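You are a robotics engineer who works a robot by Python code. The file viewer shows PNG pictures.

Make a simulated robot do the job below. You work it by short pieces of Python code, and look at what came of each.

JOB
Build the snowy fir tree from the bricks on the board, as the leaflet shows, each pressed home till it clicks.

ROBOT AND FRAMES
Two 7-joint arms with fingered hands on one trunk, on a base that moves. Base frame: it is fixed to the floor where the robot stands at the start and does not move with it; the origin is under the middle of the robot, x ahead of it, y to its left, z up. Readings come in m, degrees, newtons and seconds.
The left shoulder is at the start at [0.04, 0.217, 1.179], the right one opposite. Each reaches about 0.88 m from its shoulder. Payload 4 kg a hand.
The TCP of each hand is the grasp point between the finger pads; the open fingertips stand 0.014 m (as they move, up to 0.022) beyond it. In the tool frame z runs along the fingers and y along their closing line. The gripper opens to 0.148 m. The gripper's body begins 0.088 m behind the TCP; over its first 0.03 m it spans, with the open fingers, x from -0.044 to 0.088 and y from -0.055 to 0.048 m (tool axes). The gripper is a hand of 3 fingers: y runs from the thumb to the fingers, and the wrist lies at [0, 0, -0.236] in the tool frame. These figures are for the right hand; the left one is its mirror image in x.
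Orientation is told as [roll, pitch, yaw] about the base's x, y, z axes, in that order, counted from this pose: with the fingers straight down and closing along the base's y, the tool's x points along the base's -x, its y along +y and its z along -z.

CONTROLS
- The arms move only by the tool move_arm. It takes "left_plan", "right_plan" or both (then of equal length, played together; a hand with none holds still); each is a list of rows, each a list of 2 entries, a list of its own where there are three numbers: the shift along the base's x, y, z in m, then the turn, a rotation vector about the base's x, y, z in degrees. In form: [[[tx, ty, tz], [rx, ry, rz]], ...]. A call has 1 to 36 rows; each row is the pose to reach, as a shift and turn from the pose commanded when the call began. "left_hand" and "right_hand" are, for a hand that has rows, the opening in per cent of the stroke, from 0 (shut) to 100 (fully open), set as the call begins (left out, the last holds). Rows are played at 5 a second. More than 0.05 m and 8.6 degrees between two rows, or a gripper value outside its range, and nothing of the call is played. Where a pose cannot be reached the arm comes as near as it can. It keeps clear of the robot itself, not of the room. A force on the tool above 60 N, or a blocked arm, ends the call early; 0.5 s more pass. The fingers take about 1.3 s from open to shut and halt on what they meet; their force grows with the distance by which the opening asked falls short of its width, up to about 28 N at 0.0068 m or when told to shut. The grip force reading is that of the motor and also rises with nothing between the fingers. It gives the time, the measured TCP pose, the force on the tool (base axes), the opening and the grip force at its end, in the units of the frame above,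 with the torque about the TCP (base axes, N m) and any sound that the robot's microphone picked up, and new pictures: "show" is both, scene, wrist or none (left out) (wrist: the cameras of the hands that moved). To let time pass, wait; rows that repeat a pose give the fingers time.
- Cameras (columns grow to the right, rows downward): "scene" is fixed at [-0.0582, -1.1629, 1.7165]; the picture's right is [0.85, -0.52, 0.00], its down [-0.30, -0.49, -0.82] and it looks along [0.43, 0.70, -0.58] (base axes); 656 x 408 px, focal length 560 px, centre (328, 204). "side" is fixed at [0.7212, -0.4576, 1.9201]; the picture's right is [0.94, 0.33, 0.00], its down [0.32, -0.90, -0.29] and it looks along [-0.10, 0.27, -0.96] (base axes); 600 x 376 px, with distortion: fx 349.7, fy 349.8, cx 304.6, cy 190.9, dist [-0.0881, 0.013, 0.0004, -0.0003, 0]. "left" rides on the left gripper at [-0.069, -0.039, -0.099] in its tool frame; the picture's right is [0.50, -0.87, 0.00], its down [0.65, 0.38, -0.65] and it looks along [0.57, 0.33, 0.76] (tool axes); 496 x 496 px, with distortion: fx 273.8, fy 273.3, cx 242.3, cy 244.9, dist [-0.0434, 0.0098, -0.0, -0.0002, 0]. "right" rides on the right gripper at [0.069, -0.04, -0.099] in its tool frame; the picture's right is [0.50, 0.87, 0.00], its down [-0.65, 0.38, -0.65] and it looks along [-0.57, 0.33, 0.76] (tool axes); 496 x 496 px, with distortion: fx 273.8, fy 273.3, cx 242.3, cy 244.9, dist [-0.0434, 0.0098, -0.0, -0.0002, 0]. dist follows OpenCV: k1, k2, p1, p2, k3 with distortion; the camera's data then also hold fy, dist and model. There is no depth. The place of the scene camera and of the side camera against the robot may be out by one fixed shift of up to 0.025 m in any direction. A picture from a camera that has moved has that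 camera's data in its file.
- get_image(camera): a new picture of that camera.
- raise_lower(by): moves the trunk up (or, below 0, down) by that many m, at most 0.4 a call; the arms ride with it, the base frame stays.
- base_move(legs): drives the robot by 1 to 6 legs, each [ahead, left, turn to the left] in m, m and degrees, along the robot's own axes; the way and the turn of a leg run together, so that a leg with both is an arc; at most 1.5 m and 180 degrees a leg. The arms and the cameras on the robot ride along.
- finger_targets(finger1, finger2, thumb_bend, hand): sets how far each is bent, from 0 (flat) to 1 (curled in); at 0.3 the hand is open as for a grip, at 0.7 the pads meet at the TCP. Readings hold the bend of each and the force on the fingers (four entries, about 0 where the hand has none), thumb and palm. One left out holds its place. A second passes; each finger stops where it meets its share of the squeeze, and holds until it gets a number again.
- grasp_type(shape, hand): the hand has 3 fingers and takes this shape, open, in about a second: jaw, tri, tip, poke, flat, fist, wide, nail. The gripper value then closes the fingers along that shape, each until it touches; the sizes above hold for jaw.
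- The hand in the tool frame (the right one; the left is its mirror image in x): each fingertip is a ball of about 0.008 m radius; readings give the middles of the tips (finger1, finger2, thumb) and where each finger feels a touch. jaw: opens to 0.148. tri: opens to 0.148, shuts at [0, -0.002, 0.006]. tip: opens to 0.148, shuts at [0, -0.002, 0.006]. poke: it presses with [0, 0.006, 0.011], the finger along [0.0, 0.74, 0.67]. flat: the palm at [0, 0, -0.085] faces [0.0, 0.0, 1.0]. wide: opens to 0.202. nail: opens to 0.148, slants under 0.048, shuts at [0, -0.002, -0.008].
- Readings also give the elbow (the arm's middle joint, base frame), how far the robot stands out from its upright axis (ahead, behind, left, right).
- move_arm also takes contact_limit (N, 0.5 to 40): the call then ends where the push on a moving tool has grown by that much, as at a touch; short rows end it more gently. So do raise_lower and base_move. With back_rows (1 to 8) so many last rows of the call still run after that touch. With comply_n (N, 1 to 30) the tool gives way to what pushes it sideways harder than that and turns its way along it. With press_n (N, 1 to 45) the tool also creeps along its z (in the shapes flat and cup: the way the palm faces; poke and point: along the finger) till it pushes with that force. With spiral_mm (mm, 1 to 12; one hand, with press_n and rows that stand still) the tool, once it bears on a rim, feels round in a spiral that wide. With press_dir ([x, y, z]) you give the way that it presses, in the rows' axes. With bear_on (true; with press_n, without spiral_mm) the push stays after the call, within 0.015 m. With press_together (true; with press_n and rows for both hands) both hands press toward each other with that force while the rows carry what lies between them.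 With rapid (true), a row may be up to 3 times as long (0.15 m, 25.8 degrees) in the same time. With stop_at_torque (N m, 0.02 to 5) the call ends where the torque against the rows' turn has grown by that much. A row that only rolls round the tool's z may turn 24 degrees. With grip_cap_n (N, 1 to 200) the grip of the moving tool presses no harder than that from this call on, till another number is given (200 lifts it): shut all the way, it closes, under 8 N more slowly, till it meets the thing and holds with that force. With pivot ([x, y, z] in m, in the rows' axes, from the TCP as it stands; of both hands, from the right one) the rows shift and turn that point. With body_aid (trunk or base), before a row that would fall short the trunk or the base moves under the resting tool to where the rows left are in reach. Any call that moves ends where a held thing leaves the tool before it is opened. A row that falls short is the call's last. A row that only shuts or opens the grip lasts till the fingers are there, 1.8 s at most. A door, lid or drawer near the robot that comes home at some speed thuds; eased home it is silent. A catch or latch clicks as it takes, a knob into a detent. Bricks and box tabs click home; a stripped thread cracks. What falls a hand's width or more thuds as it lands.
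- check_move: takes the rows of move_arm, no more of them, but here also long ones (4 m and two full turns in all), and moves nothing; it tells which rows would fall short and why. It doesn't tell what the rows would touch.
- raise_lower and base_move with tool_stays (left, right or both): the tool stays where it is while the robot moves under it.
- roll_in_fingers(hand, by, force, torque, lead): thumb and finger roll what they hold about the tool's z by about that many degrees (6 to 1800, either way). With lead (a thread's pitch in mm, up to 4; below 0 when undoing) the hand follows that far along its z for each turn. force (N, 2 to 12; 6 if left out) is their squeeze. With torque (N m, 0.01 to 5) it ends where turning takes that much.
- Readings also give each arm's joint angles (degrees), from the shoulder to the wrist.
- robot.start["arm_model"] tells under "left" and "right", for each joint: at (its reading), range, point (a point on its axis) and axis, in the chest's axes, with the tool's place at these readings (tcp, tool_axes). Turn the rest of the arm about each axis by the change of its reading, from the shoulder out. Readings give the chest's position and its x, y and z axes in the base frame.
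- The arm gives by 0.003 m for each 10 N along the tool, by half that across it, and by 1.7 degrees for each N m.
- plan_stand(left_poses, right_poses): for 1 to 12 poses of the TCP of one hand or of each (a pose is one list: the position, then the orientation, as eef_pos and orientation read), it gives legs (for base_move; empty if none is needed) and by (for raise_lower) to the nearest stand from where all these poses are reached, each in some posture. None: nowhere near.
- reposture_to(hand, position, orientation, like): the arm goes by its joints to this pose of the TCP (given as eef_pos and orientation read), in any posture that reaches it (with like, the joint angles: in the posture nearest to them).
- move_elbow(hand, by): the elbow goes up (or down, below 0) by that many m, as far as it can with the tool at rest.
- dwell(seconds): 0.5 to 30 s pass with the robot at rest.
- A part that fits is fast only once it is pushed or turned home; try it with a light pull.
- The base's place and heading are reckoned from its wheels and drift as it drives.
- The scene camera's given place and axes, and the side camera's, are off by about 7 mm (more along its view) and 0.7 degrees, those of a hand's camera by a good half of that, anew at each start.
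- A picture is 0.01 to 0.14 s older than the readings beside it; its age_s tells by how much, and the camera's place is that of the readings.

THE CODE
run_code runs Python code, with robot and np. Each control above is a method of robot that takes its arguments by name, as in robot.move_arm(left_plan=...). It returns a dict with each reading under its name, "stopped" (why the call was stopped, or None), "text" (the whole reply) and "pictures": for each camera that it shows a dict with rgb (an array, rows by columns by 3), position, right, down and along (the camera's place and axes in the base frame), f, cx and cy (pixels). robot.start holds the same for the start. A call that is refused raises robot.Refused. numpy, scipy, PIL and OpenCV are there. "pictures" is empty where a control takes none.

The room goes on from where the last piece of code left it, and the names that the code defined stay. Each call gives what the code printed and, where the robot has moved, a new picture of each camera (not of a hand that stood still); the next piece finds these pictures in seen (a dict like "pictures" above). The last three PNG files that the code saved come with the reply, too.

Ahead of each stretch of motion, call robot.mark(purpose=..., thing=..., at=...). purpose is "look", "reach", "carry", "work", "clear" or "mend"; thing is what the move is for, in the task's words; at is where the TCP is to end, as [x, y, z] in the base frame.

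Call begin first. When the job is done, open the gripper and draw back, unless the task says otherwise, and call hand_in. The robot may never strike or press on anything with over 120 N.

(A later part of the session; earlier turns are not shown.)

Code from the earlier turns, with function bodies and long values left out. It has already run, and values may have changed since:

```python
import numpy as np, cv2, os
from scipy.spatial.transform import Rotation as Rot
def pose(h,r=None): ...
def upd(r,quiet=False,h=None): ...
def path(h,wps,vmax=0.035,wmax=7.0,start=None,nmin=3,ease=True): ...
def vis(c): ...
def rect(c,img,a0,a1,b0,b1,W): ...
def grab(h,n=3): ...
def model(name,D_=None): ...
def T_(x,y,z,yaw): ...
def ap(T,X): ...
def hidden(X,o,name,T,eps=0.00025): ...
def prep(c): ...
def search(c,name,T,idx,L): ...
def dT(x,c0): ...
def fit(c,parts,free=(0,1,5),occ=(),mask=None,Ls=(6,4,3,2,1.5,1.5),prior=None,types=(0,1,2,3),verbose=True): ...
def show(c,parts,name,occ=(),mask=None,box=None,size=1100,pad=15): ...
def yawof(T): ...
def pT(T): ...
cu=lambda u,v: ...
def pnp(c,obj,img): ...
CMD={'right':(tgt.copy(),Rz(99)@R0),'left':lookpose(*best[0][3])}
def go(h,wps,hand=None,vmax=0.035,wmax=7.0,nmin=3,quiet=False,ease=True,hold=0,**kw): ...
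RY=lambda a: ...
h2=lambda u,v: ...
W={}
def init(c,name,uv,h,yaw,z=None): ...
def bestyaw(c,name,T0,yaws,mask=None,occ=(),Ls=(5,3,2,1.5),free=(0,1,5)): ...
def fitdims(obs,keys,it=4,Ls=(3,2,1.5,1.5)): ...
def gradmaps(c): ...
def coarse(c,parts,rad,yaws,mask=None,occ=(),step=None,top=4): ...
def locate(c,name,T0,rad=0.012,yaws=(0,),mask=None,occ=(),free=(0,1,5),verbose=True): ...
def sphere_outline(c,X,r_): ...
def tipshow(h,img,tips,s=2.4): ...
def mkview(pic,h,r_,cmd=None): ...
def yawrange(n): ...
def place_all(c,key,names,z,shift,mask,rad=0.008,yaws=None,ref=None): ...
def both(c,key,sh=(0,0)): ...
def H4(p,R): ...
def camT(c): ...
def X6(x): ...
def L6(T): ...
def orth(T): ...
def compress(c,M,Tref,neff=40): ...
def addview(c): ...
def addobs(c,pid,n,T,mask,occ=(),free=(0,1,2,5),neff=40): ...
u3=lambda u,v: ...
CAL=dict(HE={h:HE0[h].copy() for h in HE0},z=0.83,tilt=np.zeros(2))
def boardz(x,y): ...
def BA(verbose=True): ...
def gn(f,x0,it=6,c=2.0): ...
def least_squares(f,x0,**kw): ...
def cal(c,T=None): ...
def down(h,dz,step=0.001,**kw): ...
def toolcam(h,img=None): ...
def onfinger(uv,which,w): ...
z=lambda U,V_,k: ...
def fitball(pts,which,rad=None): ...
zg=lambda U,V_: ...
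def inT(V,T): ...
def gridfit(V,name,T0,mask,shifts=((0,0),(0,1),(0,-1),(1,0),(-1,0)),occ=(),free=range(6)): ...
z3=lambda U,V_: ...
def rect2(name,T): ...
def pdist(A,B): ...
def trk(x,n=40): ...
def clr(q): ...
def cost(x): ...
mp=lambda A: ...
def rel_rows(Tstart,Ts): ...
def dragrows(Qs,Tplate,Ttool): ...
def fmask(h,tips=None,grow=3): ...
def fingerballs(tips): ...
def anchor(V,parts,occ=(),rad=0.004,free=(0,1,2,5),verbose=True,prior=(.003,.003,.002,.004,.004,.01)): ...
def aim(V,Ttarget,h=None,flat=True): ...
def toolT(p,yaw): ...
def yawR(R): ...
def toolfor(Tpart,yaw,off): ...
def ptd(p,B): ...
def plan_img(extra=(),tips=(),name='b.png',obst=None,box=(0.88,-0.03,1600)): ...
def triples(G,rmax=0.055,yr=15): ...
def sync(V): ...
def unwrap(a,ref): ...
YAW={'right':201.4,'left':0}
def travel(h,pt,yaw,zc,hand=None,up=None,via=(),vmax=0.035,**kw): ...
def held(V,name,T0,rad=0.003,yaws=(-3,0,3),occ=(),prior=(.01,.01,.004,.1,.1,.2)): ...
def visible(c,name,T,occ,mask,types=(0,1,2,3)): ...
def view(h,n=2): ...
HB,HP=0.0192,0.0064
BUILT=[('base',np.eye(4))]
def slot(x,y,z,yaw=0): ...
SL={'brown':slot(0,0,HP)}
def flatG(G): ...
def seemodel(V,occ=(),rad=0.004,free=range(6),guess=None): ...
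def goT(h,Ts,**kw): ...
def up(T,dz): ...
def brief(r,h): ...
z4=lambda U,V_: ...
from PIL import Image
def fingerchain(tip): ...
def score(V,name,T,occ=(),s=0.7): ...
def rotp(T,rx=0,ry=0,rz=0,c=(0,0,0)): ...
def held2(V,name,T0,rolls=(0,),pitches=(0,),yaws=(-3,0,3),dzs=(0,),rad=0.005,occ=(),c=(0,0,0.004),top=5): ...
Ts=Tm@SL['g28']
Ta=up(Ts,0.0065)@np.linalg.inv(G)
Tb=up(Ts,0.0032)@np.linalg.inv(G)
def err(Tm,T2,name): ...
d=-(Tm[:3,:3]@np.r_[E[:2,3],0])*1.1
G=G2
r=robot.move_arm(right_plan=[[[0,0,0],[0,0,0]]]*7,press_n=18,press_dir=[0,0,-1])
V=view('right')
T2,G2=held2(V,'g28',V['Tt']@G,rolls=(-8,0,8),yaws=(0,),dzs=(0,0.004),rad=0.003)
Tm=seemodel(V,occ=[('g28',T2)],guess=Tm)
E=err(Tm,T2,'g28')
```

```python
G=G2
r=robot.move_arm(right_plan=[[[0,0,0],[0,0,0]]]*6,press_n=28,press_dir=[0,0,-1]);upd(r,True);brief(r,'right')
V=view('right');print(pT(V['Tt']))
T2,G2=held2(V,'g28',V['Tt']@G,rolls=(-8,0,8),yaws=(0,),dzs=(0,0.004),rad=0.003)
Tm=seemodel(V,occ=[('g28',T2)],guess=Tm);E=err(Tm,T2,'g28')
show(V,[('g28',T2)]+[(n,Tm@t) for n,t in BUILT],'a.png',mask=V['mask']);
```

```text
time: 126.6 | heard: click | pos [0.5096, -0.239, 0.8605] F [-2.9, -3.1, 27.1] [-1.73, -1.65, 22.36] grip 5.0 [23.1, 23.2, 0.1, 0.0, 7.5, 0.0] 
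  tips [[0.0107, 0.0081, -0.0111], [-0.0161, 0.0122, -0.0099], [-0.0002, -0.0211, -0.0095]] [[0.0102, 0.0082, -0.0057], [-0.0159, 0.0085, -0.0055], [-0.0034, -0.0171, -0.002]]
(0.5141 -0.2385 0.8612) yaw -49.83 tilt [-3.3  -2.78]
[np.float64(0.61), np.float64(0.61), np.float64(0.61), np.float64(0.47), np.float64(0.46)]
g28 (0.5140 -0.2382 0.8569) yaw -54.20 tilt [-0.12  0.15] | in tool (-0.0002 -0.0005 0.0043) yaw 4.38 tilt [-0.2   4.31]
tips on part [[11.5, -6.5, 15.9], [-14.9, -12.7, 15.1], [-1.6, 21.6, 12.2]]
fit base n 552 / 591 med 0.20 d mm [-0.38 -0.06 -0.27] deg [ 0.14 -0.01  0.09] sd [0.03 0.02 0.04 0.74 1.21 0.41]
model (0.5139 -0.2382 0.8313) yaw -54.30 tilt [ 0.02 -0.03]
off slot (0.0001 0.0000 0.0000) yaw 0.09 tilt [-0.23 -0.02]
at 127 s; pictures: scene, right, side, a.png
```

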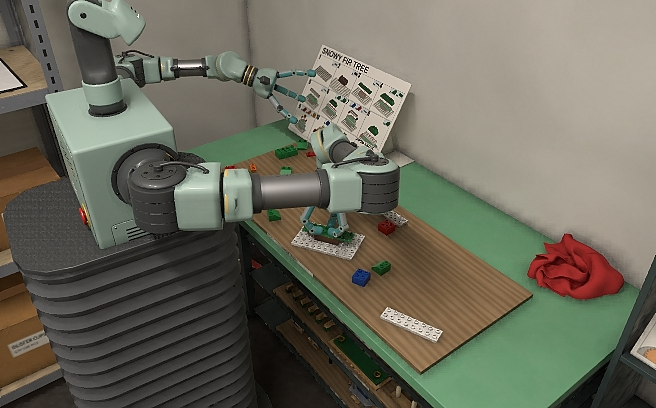

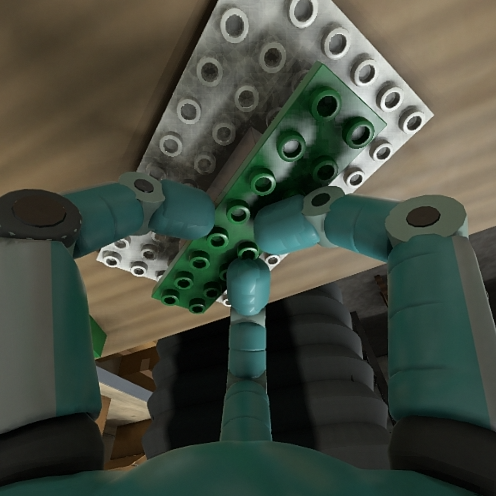

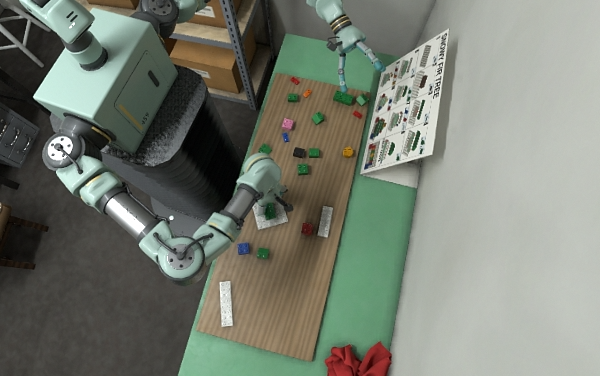

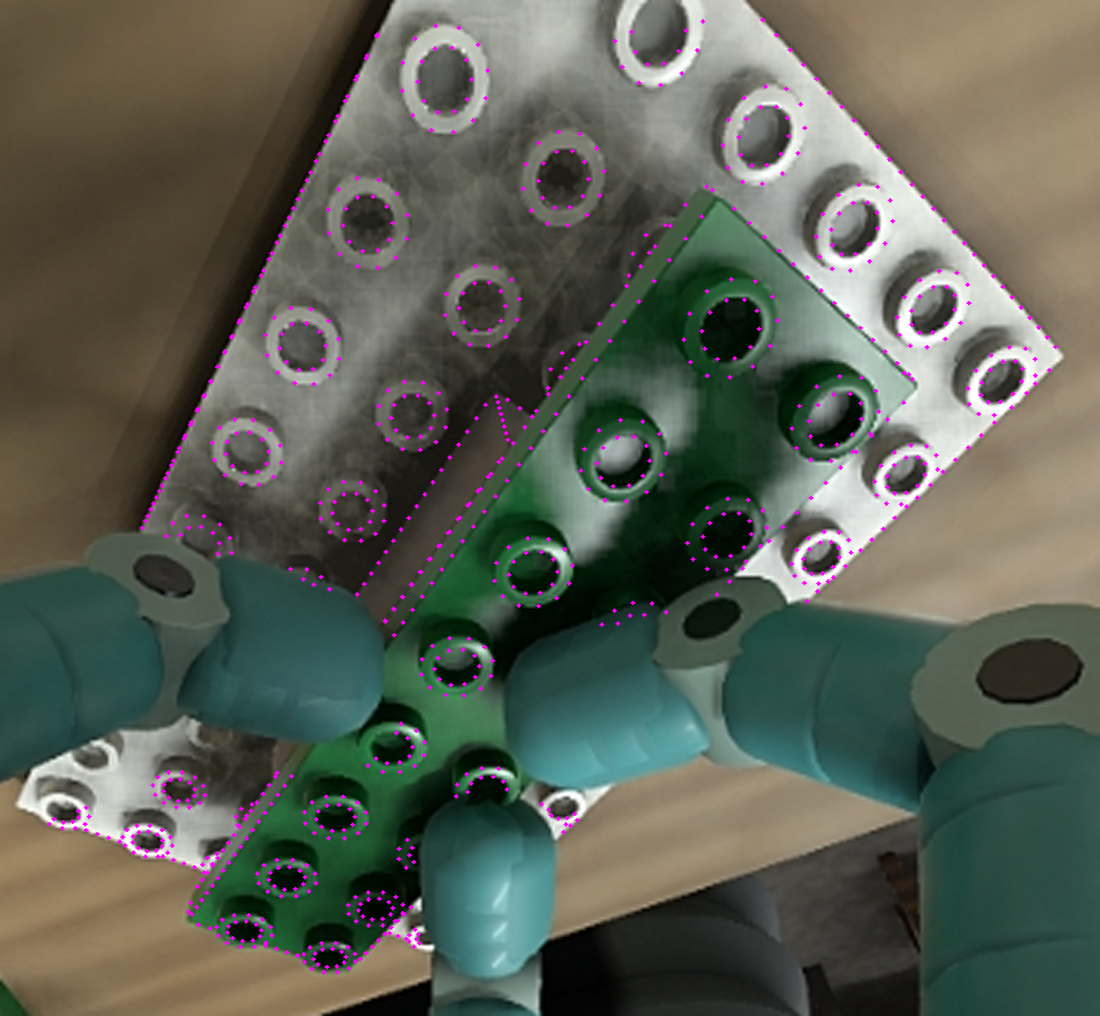

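```python
BUILT.append(('g28',SL['g28']));SITE=T_(0.5130,-0.2382,0.8305,-54.1)
SL.update({'slopeF':slot(-48,0,2*HP+HB,180)})
print({k:pT(v) for k,v in SL.items()})
pL,RL=pose('left');print(pL,RL.round(2))
for y in (147.7,27.7,-32.3):
    print(y,np.degrees(Rot.from_matrix(RY(y)@RL.T).as_rotvec()).round(0))
    rows=path('left',[(np.array([0.62,0.2,0.99]),Rot.from_matrix([RL,RY(y)]).mean().as_matrix()),(np.array([0.614,0.2,0.90]),RY(y))],start=(pL,RL),wmax=8)
    print(len(rows),robot.check_move(left_plan=rows)['text'])
m=model('slopeF');print(m['pts'].min(0),m['pts'].max(0))
print(CAL)
```

```text
{'brown': '(0.0000 0.0000 0.0064) yaw 0.00 tilt [0. 0.]', 'g28': '(0.0000 0.0000 0.0256) yaw 0.00 tilt [0. 0.]', 'g24': '(0.0000 0.0000 0.0320) yaw 0.00 tilt [0. 0.]', 'w28': '(0.0000 0.0000 0.0512) yaw 0.00 tilt [0. 0.]', 'g22': '(0.0000 0.0000 0.0576) yaw 0.00 tilt [0. 0.]', 'w26': '(0.0000 0.0000 0.0768) yaw 0.00 tilt [0. 0.]', 'yellow': '(0.0000 0.0000 0.1024) yaw 0.00 tilt [0. 0.]', 'red22': '(-0.0640 -0.0320 0.0064) yaw 0.00 tilt [0. 0.]', 'blue22': '(0.0640 -0.0320 0.0064) yaw 0.00 tilt [0. 0.]', 'slopeF': '(-0.0480 0.0000 0.0320) yaw 180.00 tilt [0. 0.]'}
[0.6855 0.1953 1.0123] [[ 0.08  0.68  0.73]
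 [ 0.6   0.55 -0.58]
 [-0.79  0.49 -0.37]]
147.7 [  82.  -29. -121.]
21 left hand would fall short: row 2, 3, 4, 5, 6, 7, 8, 9, 10, 11, 12, 13, 14, 15, 16, 17, 18, 19, 20, 21 (row 2: joint 7 at its end (1 is at the shoulder); short by 0.006 m and 5.0 degrees; another posture of the arm reaches the last pose; with body_aid the robot looks for a place from which the rows are in reach)
left fingertips at the last pose, as now bent (base frame): [[0.534, 0.202, 0.894], [0.654, 0.126, 0.894], [0.66, 0.268, 0.894]]
27.7 [-14.  75.  85.]
17 every row is in reach
left fingertips at the last pose, as now bent (base frame): [[0.66, 0.268, 0.894], [0.534, 0.202, 0.894], [0.654, 0.126, 0.894]]
-32.3 [23. 66. 33.]
12 every row is in reach
left fingertips at the last pose, as now bent (base frame): [[0.698, 0.196, 0.894], [0.578, 0.272, 0.894], [0.572, 0.13, 0.894]]
[-0.0158 -0.0158  0.    ] [0.0158 0.0158 0.0231]
{'HE': {'left': array([[ 0.4974,  0.6568,  0.5668, -0.0719],
       [-0.8675,  0.3813,  0.3194, -0.0447],
       [-0.0063, -0.6505,  0.7594, -0.1025],
       [ 0.    ,  0.    ,  0.    ,  1.    ]]), 'right': array([[ 0.4991, -0.66  , -0.5616,  0.0616],
       [ 0.8665,  0.3767,  0.3275, -0.0362],
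       [-0.0046, -0.6501,  0.7599, -0.0955],
       [ 0.    ,  0.    ,  0.    ,  1.    ]])}, 'z': np.float64(0.8302349745601432), 'tilt': array([ 0.0014, -0.0014])}
at 127 s; pictures: scene, side
```

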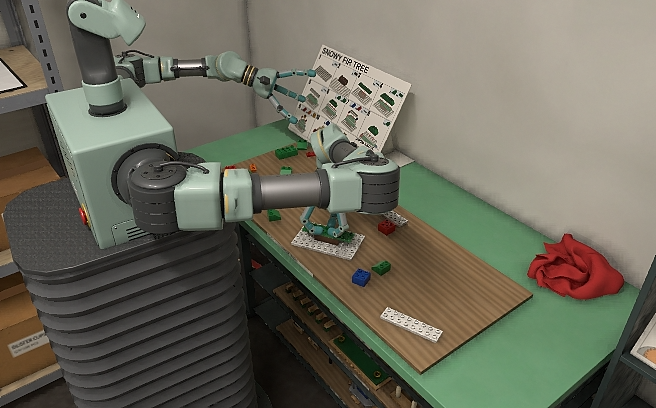

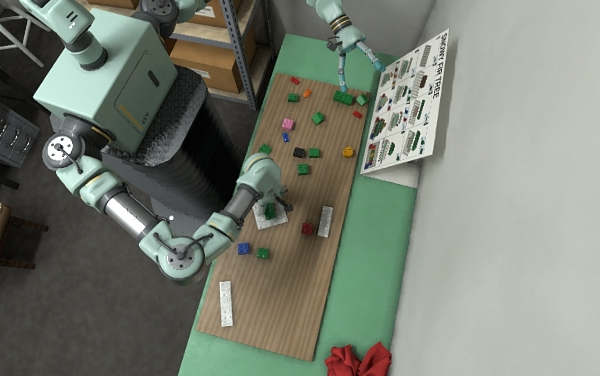

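```python
def wp_travel(h,pt,yaw,zc,via=(),upf=0.6):
    p0,R_0=CMD[h];y0=unwrap(yawR(R_0),YAW[h]);pt=np.array(pt,float);d=pt[:2]-p0[:2];L=np.linalg.norm(d);wps=[]
    e=min(0.22,0.035/max(L,1e-3))
    if zc-p0[2]>0.008:
        wps.append((np.r_[p0[:2],p0[2]+upf*(zc-p0[2])],R_0));wps.append((np.r_[p0[:2]+d*e,zc],RY(y0+(yaw-y0)*0.12)))
    for k,v in enumerate(via): wps.append((np.array(v,float),RY(y0+(yaw-y0)*(k+1)/(len(via)+1))))
    if not via and abs(yaw-y0)>120: wps.append((np.r_[p0[:2]+d*0.5,max(zc,0)],RY((yaw+y0)/2)))
    if zc-pt[2]>0.008:
        wps.append((np.r_[pt[:2]-d*e,zc],RY(y0+(yaw-y0)*0.93)));wps.append((np.r_[pt[:2],pt[2]+0.45*(zc-pt[2])],RY(yaw)))
    wps.append((pt,RY(yaw)));return wps
def go2(wl,wr,hl=None,hr=None,vmax=0.035,wmax=7.5,dl=0,dr=0,check=False,**kw):
    """both hands at once; dl, dr: rows that a hand waits at first"""
    Z=[[0.,0.,0.],[0.,0.,0.]]
    a=path('left',wl,vmax,wmax,start=CMD['left']);b=path('right',wr,vmax,wmax,start=CMD['right']);n=min(36,max(len(a)+dl,len(b)+dr))
    a=[Z]*dl+path('left',wl,vmax,wmax,start=CMD['left'],nmin=min(n-dl,int(len(a)*1.4)));b=[Z]*dr+path('right',wr,vmax,wmax,start=CMD['right'],nmin=min(n-dr,int(len(b)*1.4)))
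    a+=[a[-1]]*(n-len(a));b+=[b[-1]]*(n-len(b))
    if check: print(n,robot.check_move(left_plan=a,right_plan=b)['text']);return a,b
    k=dict(left_plan=a,right_plan=b)
    if hl is not None:k['left_hand']=hl
    if hr is not None:k['right_hand']=hr
    r=robot.move_arm(**k,**kw);upd(r,True)
    for h,w in(('left',wl),('right',wr)): CMD[h]=(np.array(w[-1][0],float),w[-1][1]) if not r['stopped'] else pose(h)
    return r
def unload(h,dz,**kw):
    r=robot.move_arm(**{h+'_plan':[[[0,0,dz*.55],[0,0,0]],[[0,0,dz],[0,0,0]]]},**kw);upd(r,True);brief(r,h);CMD[h]=pose(h);return r
robot.mark(purpose='clear',thing='green 2x8 plate',at=[0.513,-0.239,0.865])
r=unload('right',0.011)
YAW['right']=130
CMD['left']=pose('left')
TF=W['slopeF'];pr=TF[:3,3]+TF[:3,0]*0.006;pr[2]=0.893
wr=wp_travel('right',pr,70,0.905)
wl=[(np.array([0.63,0.2,0.985]),Rot.from_matrix([CMD['left'][1],RY(27.7)]).mean().as_matrix()),(np.array([0.614,0.2005,0.90]),RY(27.7))]
a,b=go2(wl,wr,dr=1,check=True)
```

```text
time: 127.4 | pos [0.5103, -0.2396, 0.8617] F [-1.6, 0.1, 7.9] None grip 4.7 [20.5, 11.0, 0.0, 0.0, 5.2, 0.0] 
  tips [[0.0115, 0.0065, -0.011], [-0.0159, 0.0108, -0.0087], [-0.0003, -0.0232, -0.0077]] [[0.0113, 0.0079, -0.0038], [-0.0149, 0.008, -0.0026], [-0.0033, -0.0162, -0.0006]]
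18 every row is in reach
left fingertips at the last pose, as now bent (base frame): [[0.656, 0.27, 0.894], [0.53, 0.204, 0.894], [0.65, 0.128, 0.894]]
right fingertips at the last pose, as now bent (base frame): [[0.548, -0.395, 0.901], [0.554, -0.368, 0.9], [0.58, -0.395, 0.899]]
at 127 s; pictures: scene, side
```

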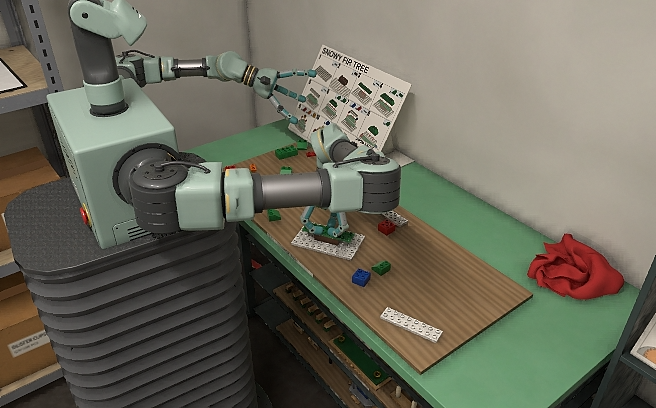

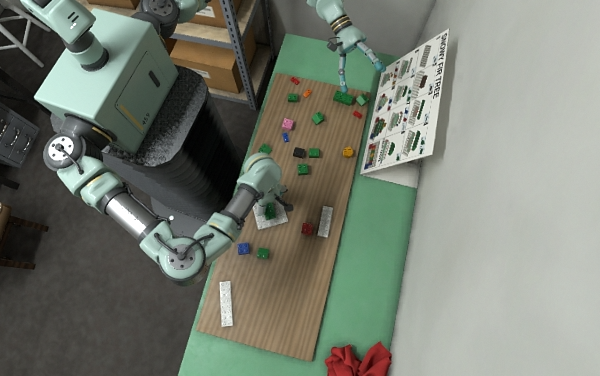

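```python
CMD['right']=(CMD['right'][0]-[0,0,0.0035],CMD['right'][1])
wr=wp_travel('right',pr,70,0.905)
robot.mark(purpose='reach',thing='green slope (right hand), green 2x4 (left hand)',at=[float(x) for x in pr])
r=go2(wl,wr,hl=42,hr=30,dr=2,grip_cap_n=200);YAW['right']=70;YAW['left']=27.7
brief(r,'right');brief(r,'left')
V=view('right');VL=view('left')
Image.fromarray(np.hstack([V['rgb'],VL['rgb']])).resize((1488,744),Image.LANCZOS).save('a.png')
```

```text
time: 133.3 | pos [0.5595, -0.3871, 0.8927] F [0.3, 0.6, -1.4] None grip 0.1 [11.7, 0.1, 0.0, 0.0, 0.0, 0.0] 
  tips [[0.0254, 0.0156, -0.0085], [-0.0266, 0.0152, -0.0088], [0.0001, -0.0312, -0.0074]] [[0.0252, 0.0149, -0.0011], None, None]
time: 133.3 | pos [0.6122, 0.2008, 0.8997] F [-0.5, 0.2, 0.2] None grip 0.1 [0.1, 0.0, 0.0, 0.1, 0.0, 0.1] 
  tips [[-0.0341, 0.0193, 0.0059], [0.0337, 0.0192, 0.0057], [0.0001, -0.0386, 0.006]]
at 133 s; pictures: scene, right, left, side, a.png
```

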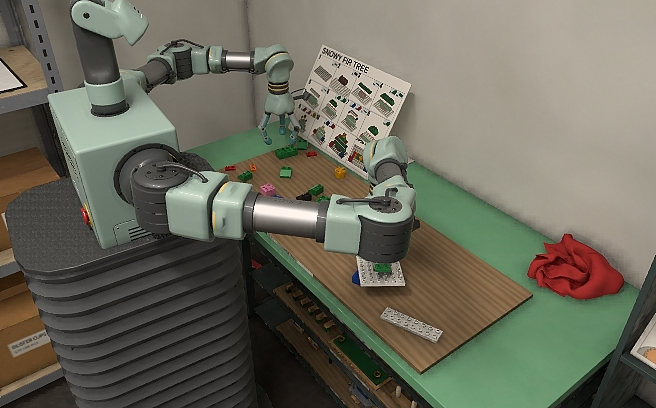

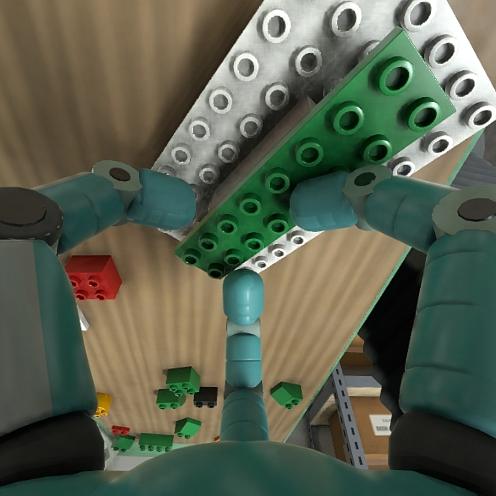

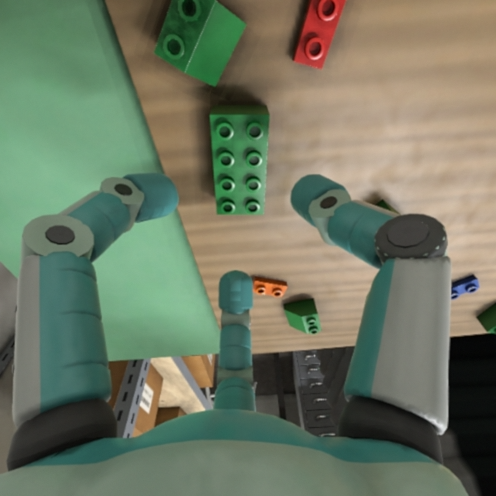

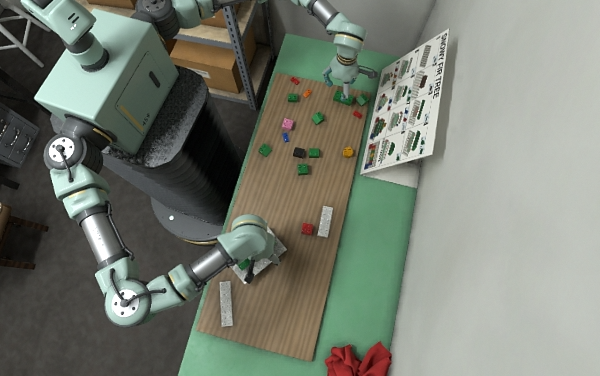

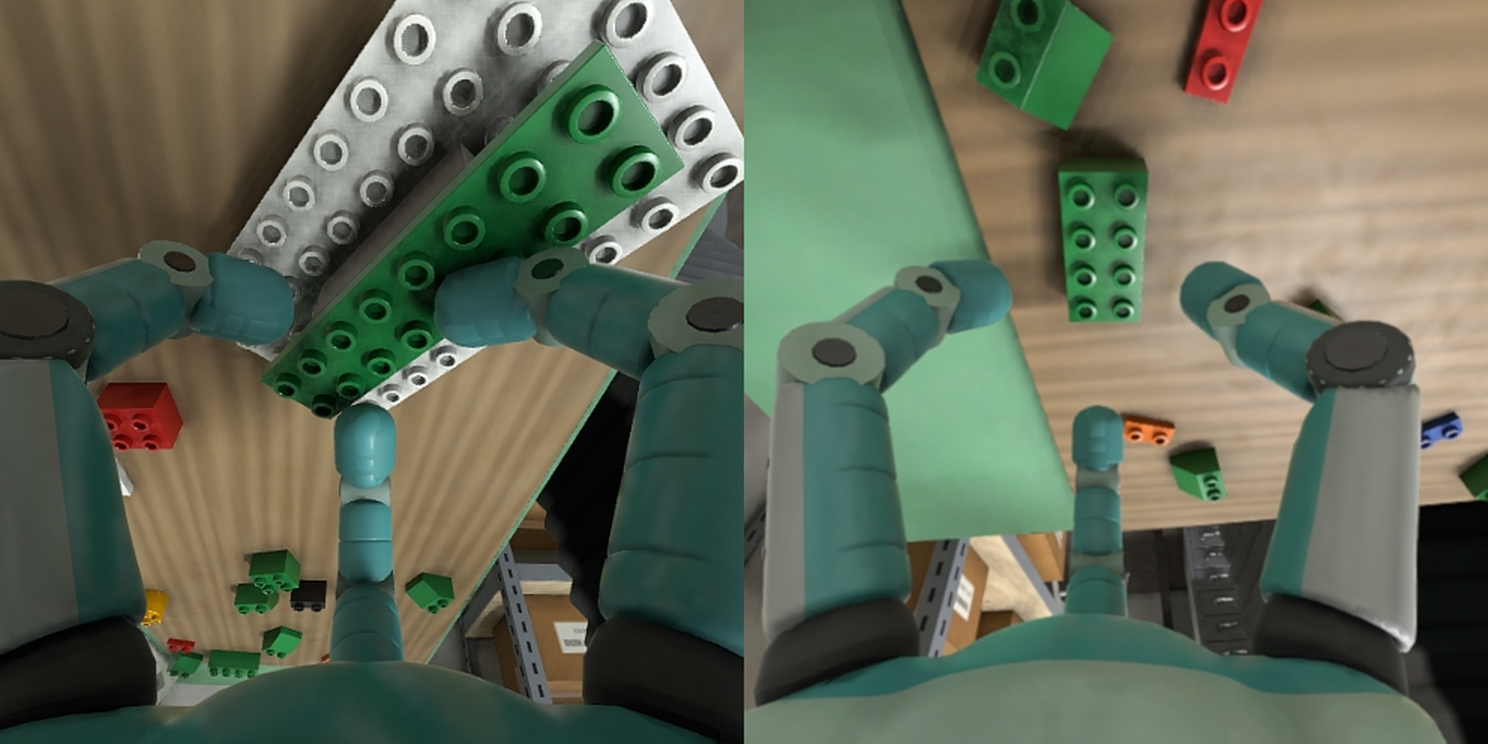

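```python
T2,G2=held2(V,'g28',rotp(V['Tt']@G2,0,0,0),rolls=(-10,0,10),pitches=(-6,0,6),yaws=(-30,-24,-18,-12,-6,0,6,12,18,24,30),rad=0.014,top=6)
Tm=T2@np.linalg.inv(SL['g28']);print(pT(Tm))
show(V,[(n,Tm@t) for n,t in BUILT],'a.png',mask=V['mask']);
print(ap(np.linalg.inv(G2),np.array([V['r']['right_touch'][0]]))*1e3 if 'right_touch' in V['r'] else [k for k in V['r']])
print(ap(Tm,np.array([[a,b,0] for a in(-.08,.08) for b in(-.048,.048)])))
```

```text
[np.float64(0.35), np.float64(0.35), np.float64(0.3), np.float64(0.23), np.float64(0.21), np.float64(0.2)]
g28 (0.5461 -0.4020 0.8865) yaw -120.70 tilt [4.12 2.99] | in tool (0.0168 0.0064 0.0071) yaw 10.83 tilt [-4.12 -2.94]
tips on part [[11.4, -7.9, 14.5], [-39.6, -17.5, 18.5], [-22.2, 33.2, 17.6]]
(0.5442 -0.4034 0.8610) yaw -120.70 tilt [4.12 2.99]
[[10.4869 -7.027   7.153 ]]
[[ 0.5438 -0.3102  0.8562]
 [ 0.6261 -0.3594  0.8528]
 [ 0.4623 -0.4473  0.8692]
 [ 0.5447 -0.4965  0.8659]]
at 133 s; pictures: a.png
```

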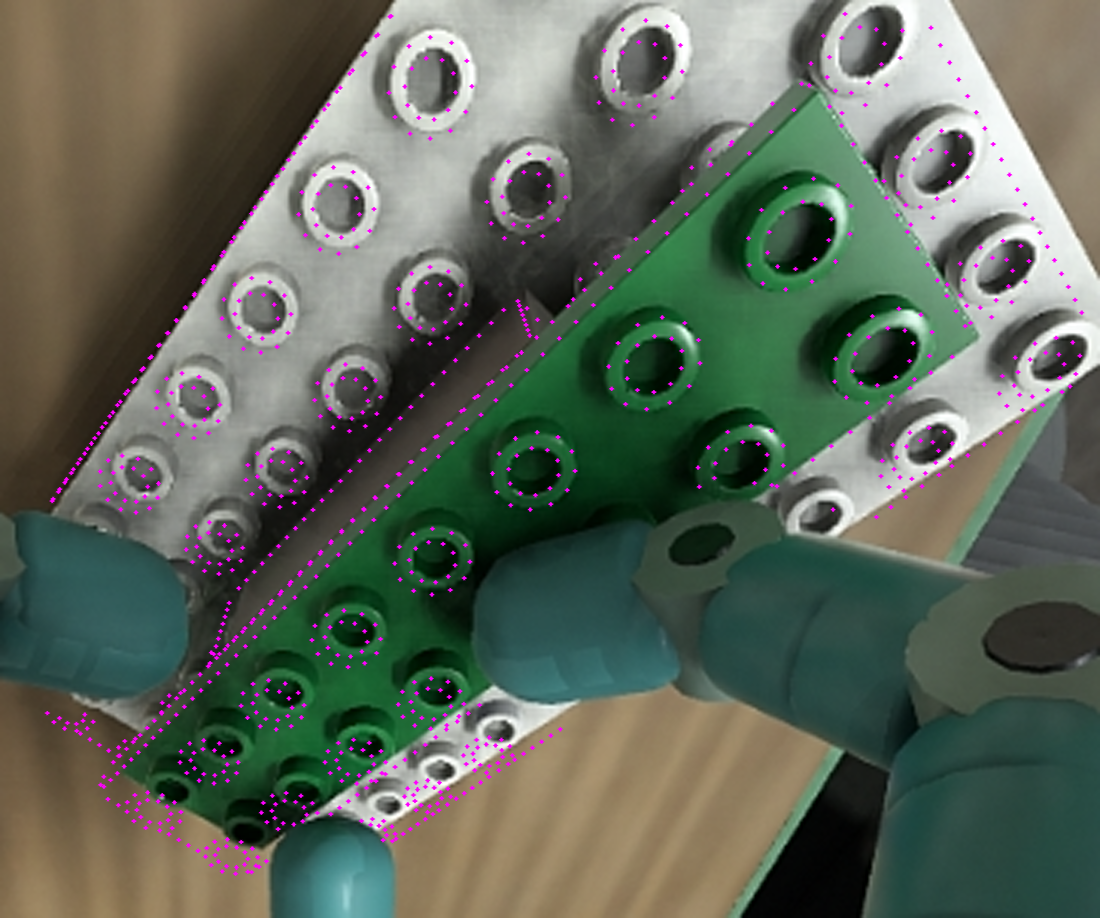

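```python
def fitmodel(V,Tm,occ=(),prior=(.01,.01,.01,.2,.2,.2),Ls=(5,4,3,2,1.5,1.5)):
    Dm,M=fit(V,[(n,Tm@t) for n,t in BUILT],mask=V['mask'],occ=occ,free=range(6),Ls=Ls,prior=prior);return Dm@Tm
best=None
for b in(0,-3,-6,3):
    Tq=fitmodel(V,rotp(Tm,0,b,0,(0.02,0,0.03)));s=np.mean([score(V,n,Tq@t,[(n2,Tq@t2) for n2,t2 in BUILT]) for n,t in BUILT if n!='brown'])
    print(s,pT(Tq))
    if best is None or s>best[0]:best=(s,Tq)
Tm=best[1];GM=inT(V,Tm);print(pT(GM))
show(V,[(n,Tm@t) for n,t in BUILT],'a.png',mask=V['mask']);
print(ap(Tm,np.array([[a,b,0] for a in(-.08,.08) for b in(-.048,.048)])))
print(ap(np.linalg.inv(GM@SL['g28']),np.array([V['r']['right_touch'][0]]+V['r']['right_fingertips']))*1e3)
```

```text
fit base n 1063 / 1118 med 0.20 d mm [-1.53 -2.   -2.72] deg [-3.68  0.84  1.36] sd [0.02 0.02 0.03 0.59 0.62 0.34]
0.7302256315777662 (0.5427 -0.4054 0.8583) yaw -119.47 tilt [4.84 6.75]
fit base n 1063 / 1118 med 0.20 d mm [-0.64 -0.58 -1.85] deg [-1.09 -0.67  1.28] sd [0.02 0.02 0.03 0.59 0.62 0.34]
0.7302259406395486 (0.5427 -0.4054 0.8583) yaw -119.47 tilt [4.84 6.75]
fit base n 1063 / 1118 med 0.20 d mm [ 0.26  0.88 -1.07] deg [ 1.5  -2.18  1.21] sd [0.02 0.02 0.03 0.58 0.62 0.34]
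0.7302262557279077 (0.5427 -0.4054 0.8583) yaw -119.47 tilt [4.84 6.75]
fit base n 1063 / 1118 med 0.20 d mm [-2.39 -3.38 -3.68] deg [-6.27  2.35  1.43] sd [0.02 0.02 0.03 0.59 0.62 0.34]
0.7302202605998398 (0.5427 -0.4054 0.8583) yaw -119.47 tilt [4.84 6.75]
(0.0210 0.0085 0.0354) yaw 9.59 tilt [-7.9  -2.34]
[[ 0.5399 -0.3127  0.8475]
 [ 0.6234 -0.3601  0.846 ]
 [ 0.462  -0.4506  0.8706]
 [ 0.5455 -0.498   0.8691]]
[[ 10.3379  -6.241    9.6333]
 [ 11.7056  -7.0235  16.9001]
 [-39.0647 -15.4248  24.3868]
 [-20.8607  34.838   21.2123]]
at 133 s; pictures: a.png
```

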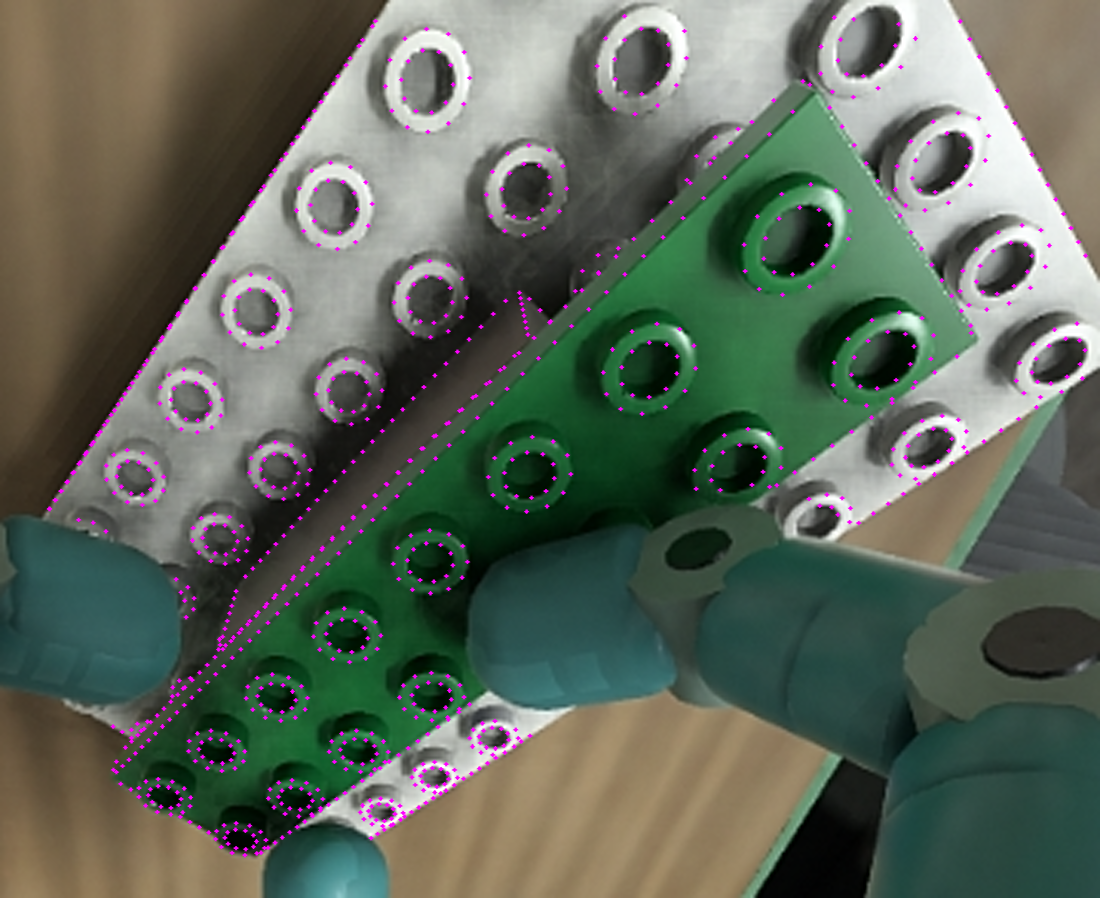

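```python
sync(V)
SITE=T_(0.515,-0.238,0.8305,-90)
iG=np.linalg.inv(GM)
M1=T_(Tm[0,3],Tm[1,3]+0.004,0.874,yawof(Tm));M2=T_(0.525,-0.30,0.874,-100);M3=up(SITE,0.028);M4=up(SITE,0.006)
Ts=[M@iG for M in(M1,M2,M3,M4)]
rows=path('right',[(t[:3,3],t[:3,:3]) for t in Ts],0.016,4,start=CMD['right']);print(len(rows),robot.check_move(right_plan=rows)['text'])
robot.mark(purpose='mend',thing='the model, caught on a fingertip',at=[float(x) for x in Ts[-1][:3,3]])
r=goT('right',Ts,vmax=0.016,wmax=4,quiet=True);brief(r,'right')
YAW['right']=unwrap(yawR(Ts[-1][:3,:3]),YAW['right'])
V=view('right');Tm=fitmodel(V,V['Tt']@GM);GM=inT(V,Tm);print(pT(Tm),pT(GM))
show(V,[(n,Tm@t) for n,t in BUILT],'a.png',mask=V['mask']);
```

```text
17 every row is in reach
right fingertips at the last pose, as now bent (base frame): [[0.509, -0.248, 0.879], [0.501, -0.198, 0.886], [0.551, -0.216, 0.885]]
time: 137.2 | pos [0.5201, -0.2197, 0.8765] F [0.3, -0.1, -0.6] None grip 0.0 [12.1, 0.0, 0.0, 0.0, 0.0, 0.1] 
  tips [[0.0269, 0.0148, -0.0085], [-0.0266, 0.0152, -0.0088], [0.0001, -0.0312, -0.0074]] [[0.0269, 0.0148, -0.0013], None, None]
fit base n 1022 / 1107 med 0.19 d mm [ 0.39 -1.59 -0.26] deg [-0.84 -0.2  -0.15] sd [0.02 0.02 0.03 0.57 0.65 0.35]
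(0.5177 -0.2394 0.8390) yaw -90.34 tilt [-0.17  0.91] (0.0227 0.0084 0.0354) yaw 9.74 tilt [-8.75 -2.28]
at 137 s; pictures: scene, right, side, a.png
```

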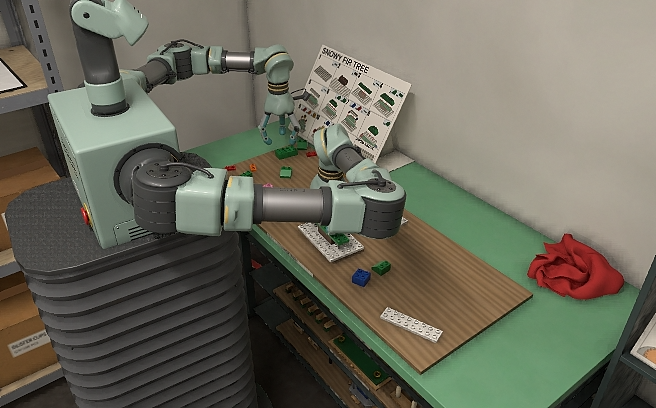

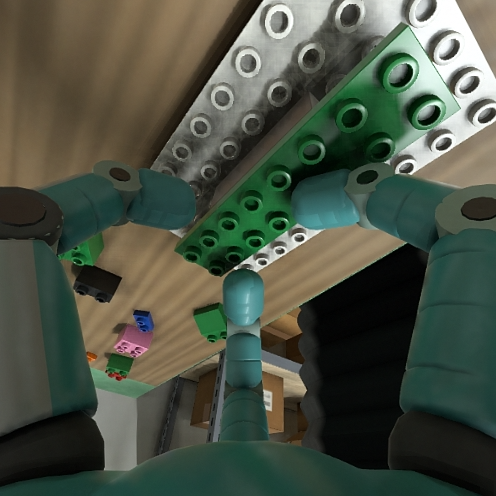

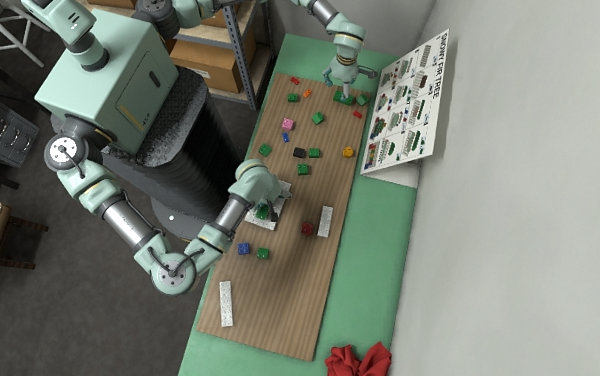

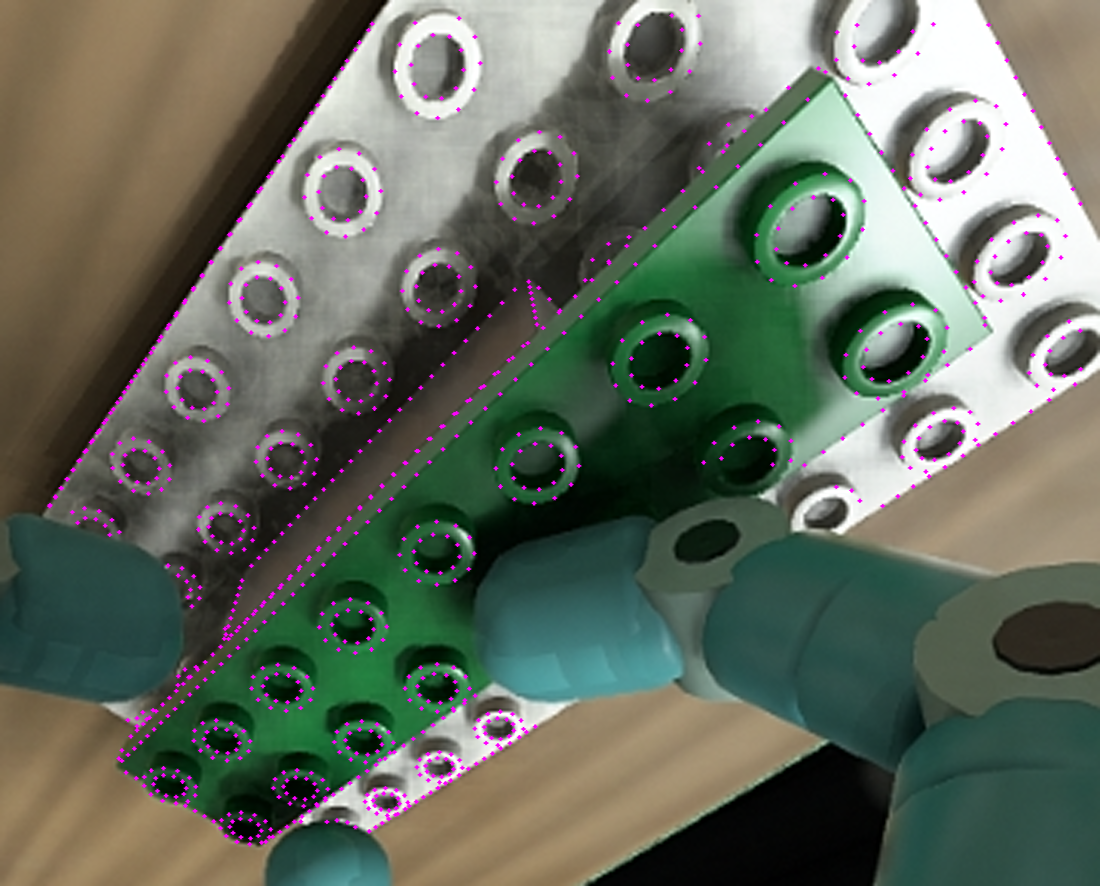

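```python
sync(V)
robot.mark(purpose='mend',thing='the model, caught on a fingertip',at=[float(x) for x in V['Tt'][:3,3]-[0,0,0.008]])
r=robot.move_arm(right_plan=[[[0,0,-0.003],[0,0,0]]]+[[[0,0,-0.004],[0,0,0]]]*3,press_n=3,press_dir=[0,0,-1]);upd(r,True);brief(r,'right')
R=V['Tt'][:3,:3];e=R@np.array([.876,.482,0]);e[2]=0;e/=np.linalg.norm(e);ax=np.cross([0,0,1],e);pv=R@np.array([0.0269,0.0148,-0.001])
rows=[[[0,0,0],list(map(float,ax*a))] for a in(2,5,8,11,14,16)]
print(robot.check_move(right_plan=rows)['text'])
r=robot.move_arm(right_plan=rows,pivot=list(map(float,pv)),press_n=3,press_dir=[0,0,-1]);upd(r,True);brief(r,'right')
V=view('right');Tm2=seemodel(V,guess=T_(Tm[0,3],Tm[1,3],0.832,yawof(Tm)),rad=0.008);Tm2=fitmodel(V,Tm2);print(pT(Tm2),pT(inT(V,Tm2)))
print(ap(np.linalg.inv(inT(V,Tm2)@SL['g28']),np.array(V['r']['right_fingertips']))*1e3)
show(V,[(n,Tm2@t) for n,t in BUILT],'a.png',mask=V['mask']);
```

```text
time: 138.3 | pos [0.5196, -0.2192, 0.8679] F [0.6, 0.2, 2.0] [0.0, -0.38, 0.39] grip 0.2 [16.9, 0.0, 0.0, 0.1, 0.0, 0.0] 
  tips [[0.026, 0.0143, -0.0097], [-0.0266, 0.0152, -0.0088], [0.0001, -0.0312, -0.0074]] [[0.0257, 0.0131, -0.0022], None, None]
every row is in reach
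right fingertips at the last pose, as now bent (base frame): [[0.51, -0.249, 0.862], [0.499, -0.202, 0.881], [0.549, -0.219, 0.879]]
time: 140.2 | pos [0.5194, -0.222, 0.8793] F [-0.7, -0.6, 8.6] None grip 0.1 [8.3, 0.0, 0.0, 0.0, 0.1, 0.0] 
  tips [[0.0244, 0.0139, -0.0088], [-0.0266, 0.0152, -0.0088], [0.0001, -0.0312, -0.0074]] [[0.0368, 0.0207, -0.007], None, None]
fit base n 1007 / 1065 med 0.18 d mm [ 0.05  0.67 -0.55] deg [ 0.09 -0.03  0.17] sd [0.02 0.03 0.03 0.58 0.63 0.34]
model (0.5182 -0.2356 0.8314) yaw -90.16 tilt [-0.03 -0.09]
fit base n 1007 / 1065 med 0.17 d mm [-0.  0. -0.] deg [ 0. -0. -0.] sd [0.02 0.03 0.03 0.59 0.63 0.34]
(0.5182 -0.2356 0.8314) yaw -90.16 tilt [-0.03 -0.09] (0.0291 0.0128 0.0375) yaw 8.59 tilt [-20.62  -9.68]
[[ 13.5928  -6.7708  18.3521]
 [-32.8    -17.802   36.4824]
 [-15.359   32.7381  33.4286]]
at 140 s; pictures: scene, right, side, a.png
```

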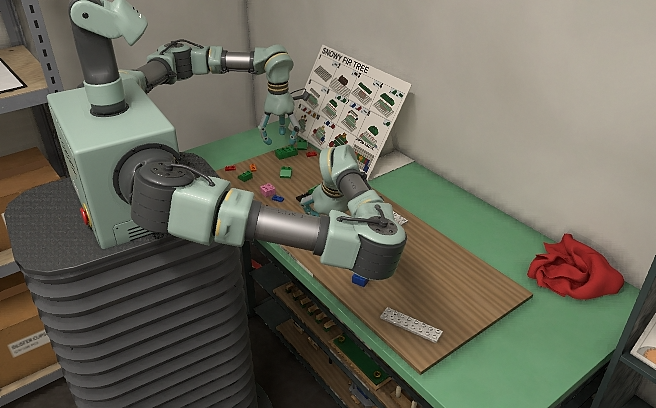

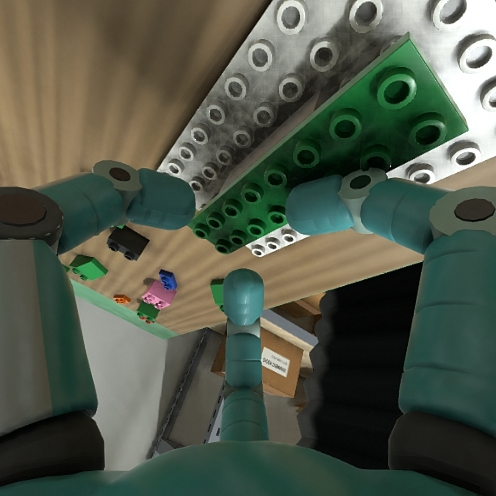

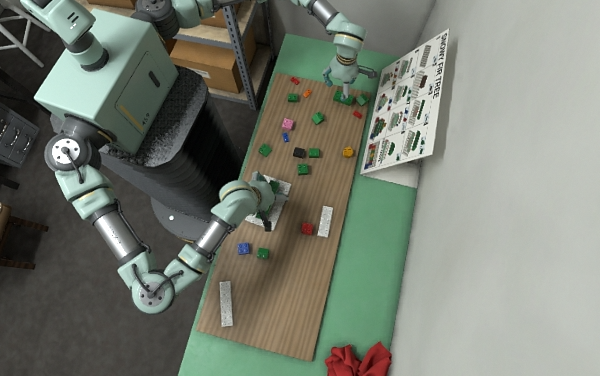

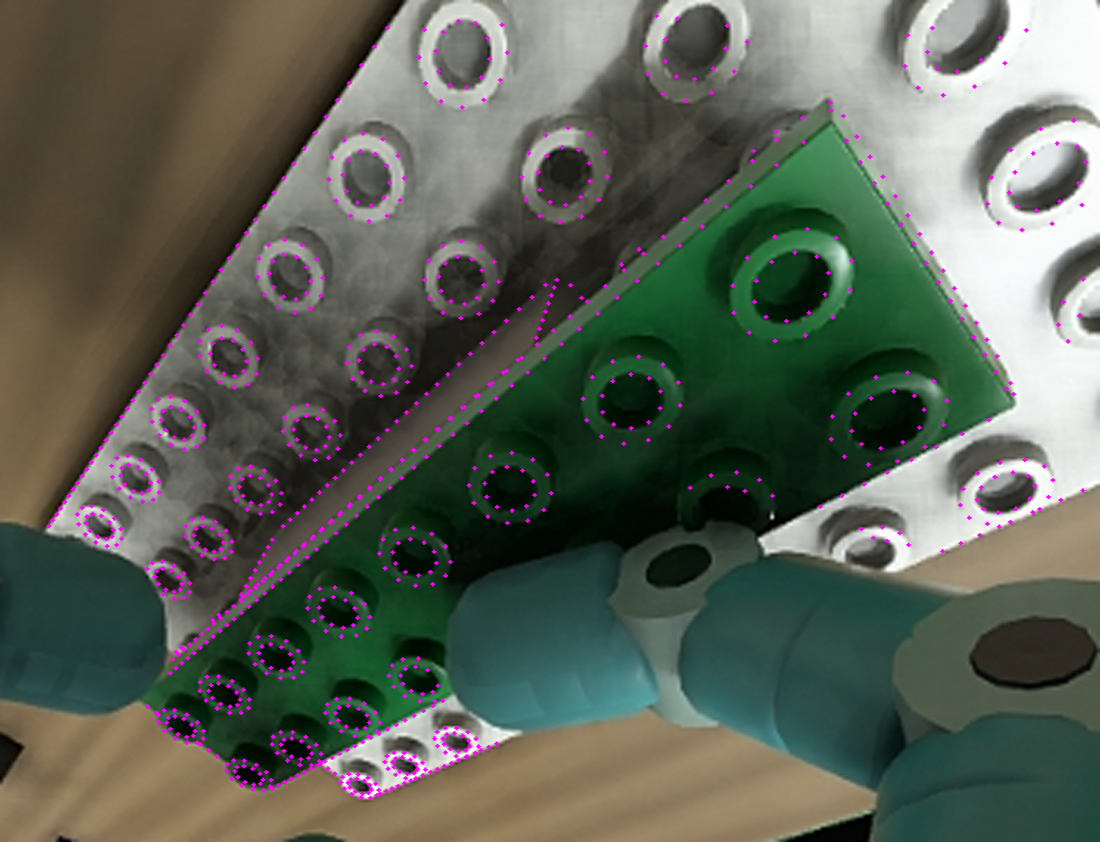

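```python
sync(V);Tm=Tm2
robot.mark(purpose='clear',thing='the model',at=[float(x) for x in V['Tt'][:3,3]+[0,0,0.018]])
r=goT('right',[up(V['Tt'],0.022)],vmax=0.012,quiet=True);brief(r,'right')
V=view('right');Tm=seemodel(V,guess=Tm,rad=0.005)
for n in('slopeF','blue22','red22'):
    c=robot.get_image(camera='scene')['pictures']['scene'];break
Image.fromarray(V['rgb']).resize((992,992),Image.LANCZOS).save('a.png')
```

```text
time: 141.5 | pos [0.5194, -0.2227, 0.897] F [-0.6, -0.5, 0.3] None grip 0.0 [0.1, 0.0, 0.1, 0.0, 0.0, 0.0] 
  tips [[0.027, 0.0159, -0.0082], [-0.0266, 0.0152, -0.0088], [0.0001, -0.0312, -0.0074]] 
fit base n 1121 / 1202 med 0.17 d mm [-0.18  0.14 -0.68] deg [-0.09  0.19 -0.1 ] sd [0.02 0.03 0.04 0.59 0.65 0.34]
model (0.5168 -0.2359 0.8308) yaw -90.27 tilt [ 0.17 -0.  ]
at 142 s; pictures: scene, right, side, a.png
```

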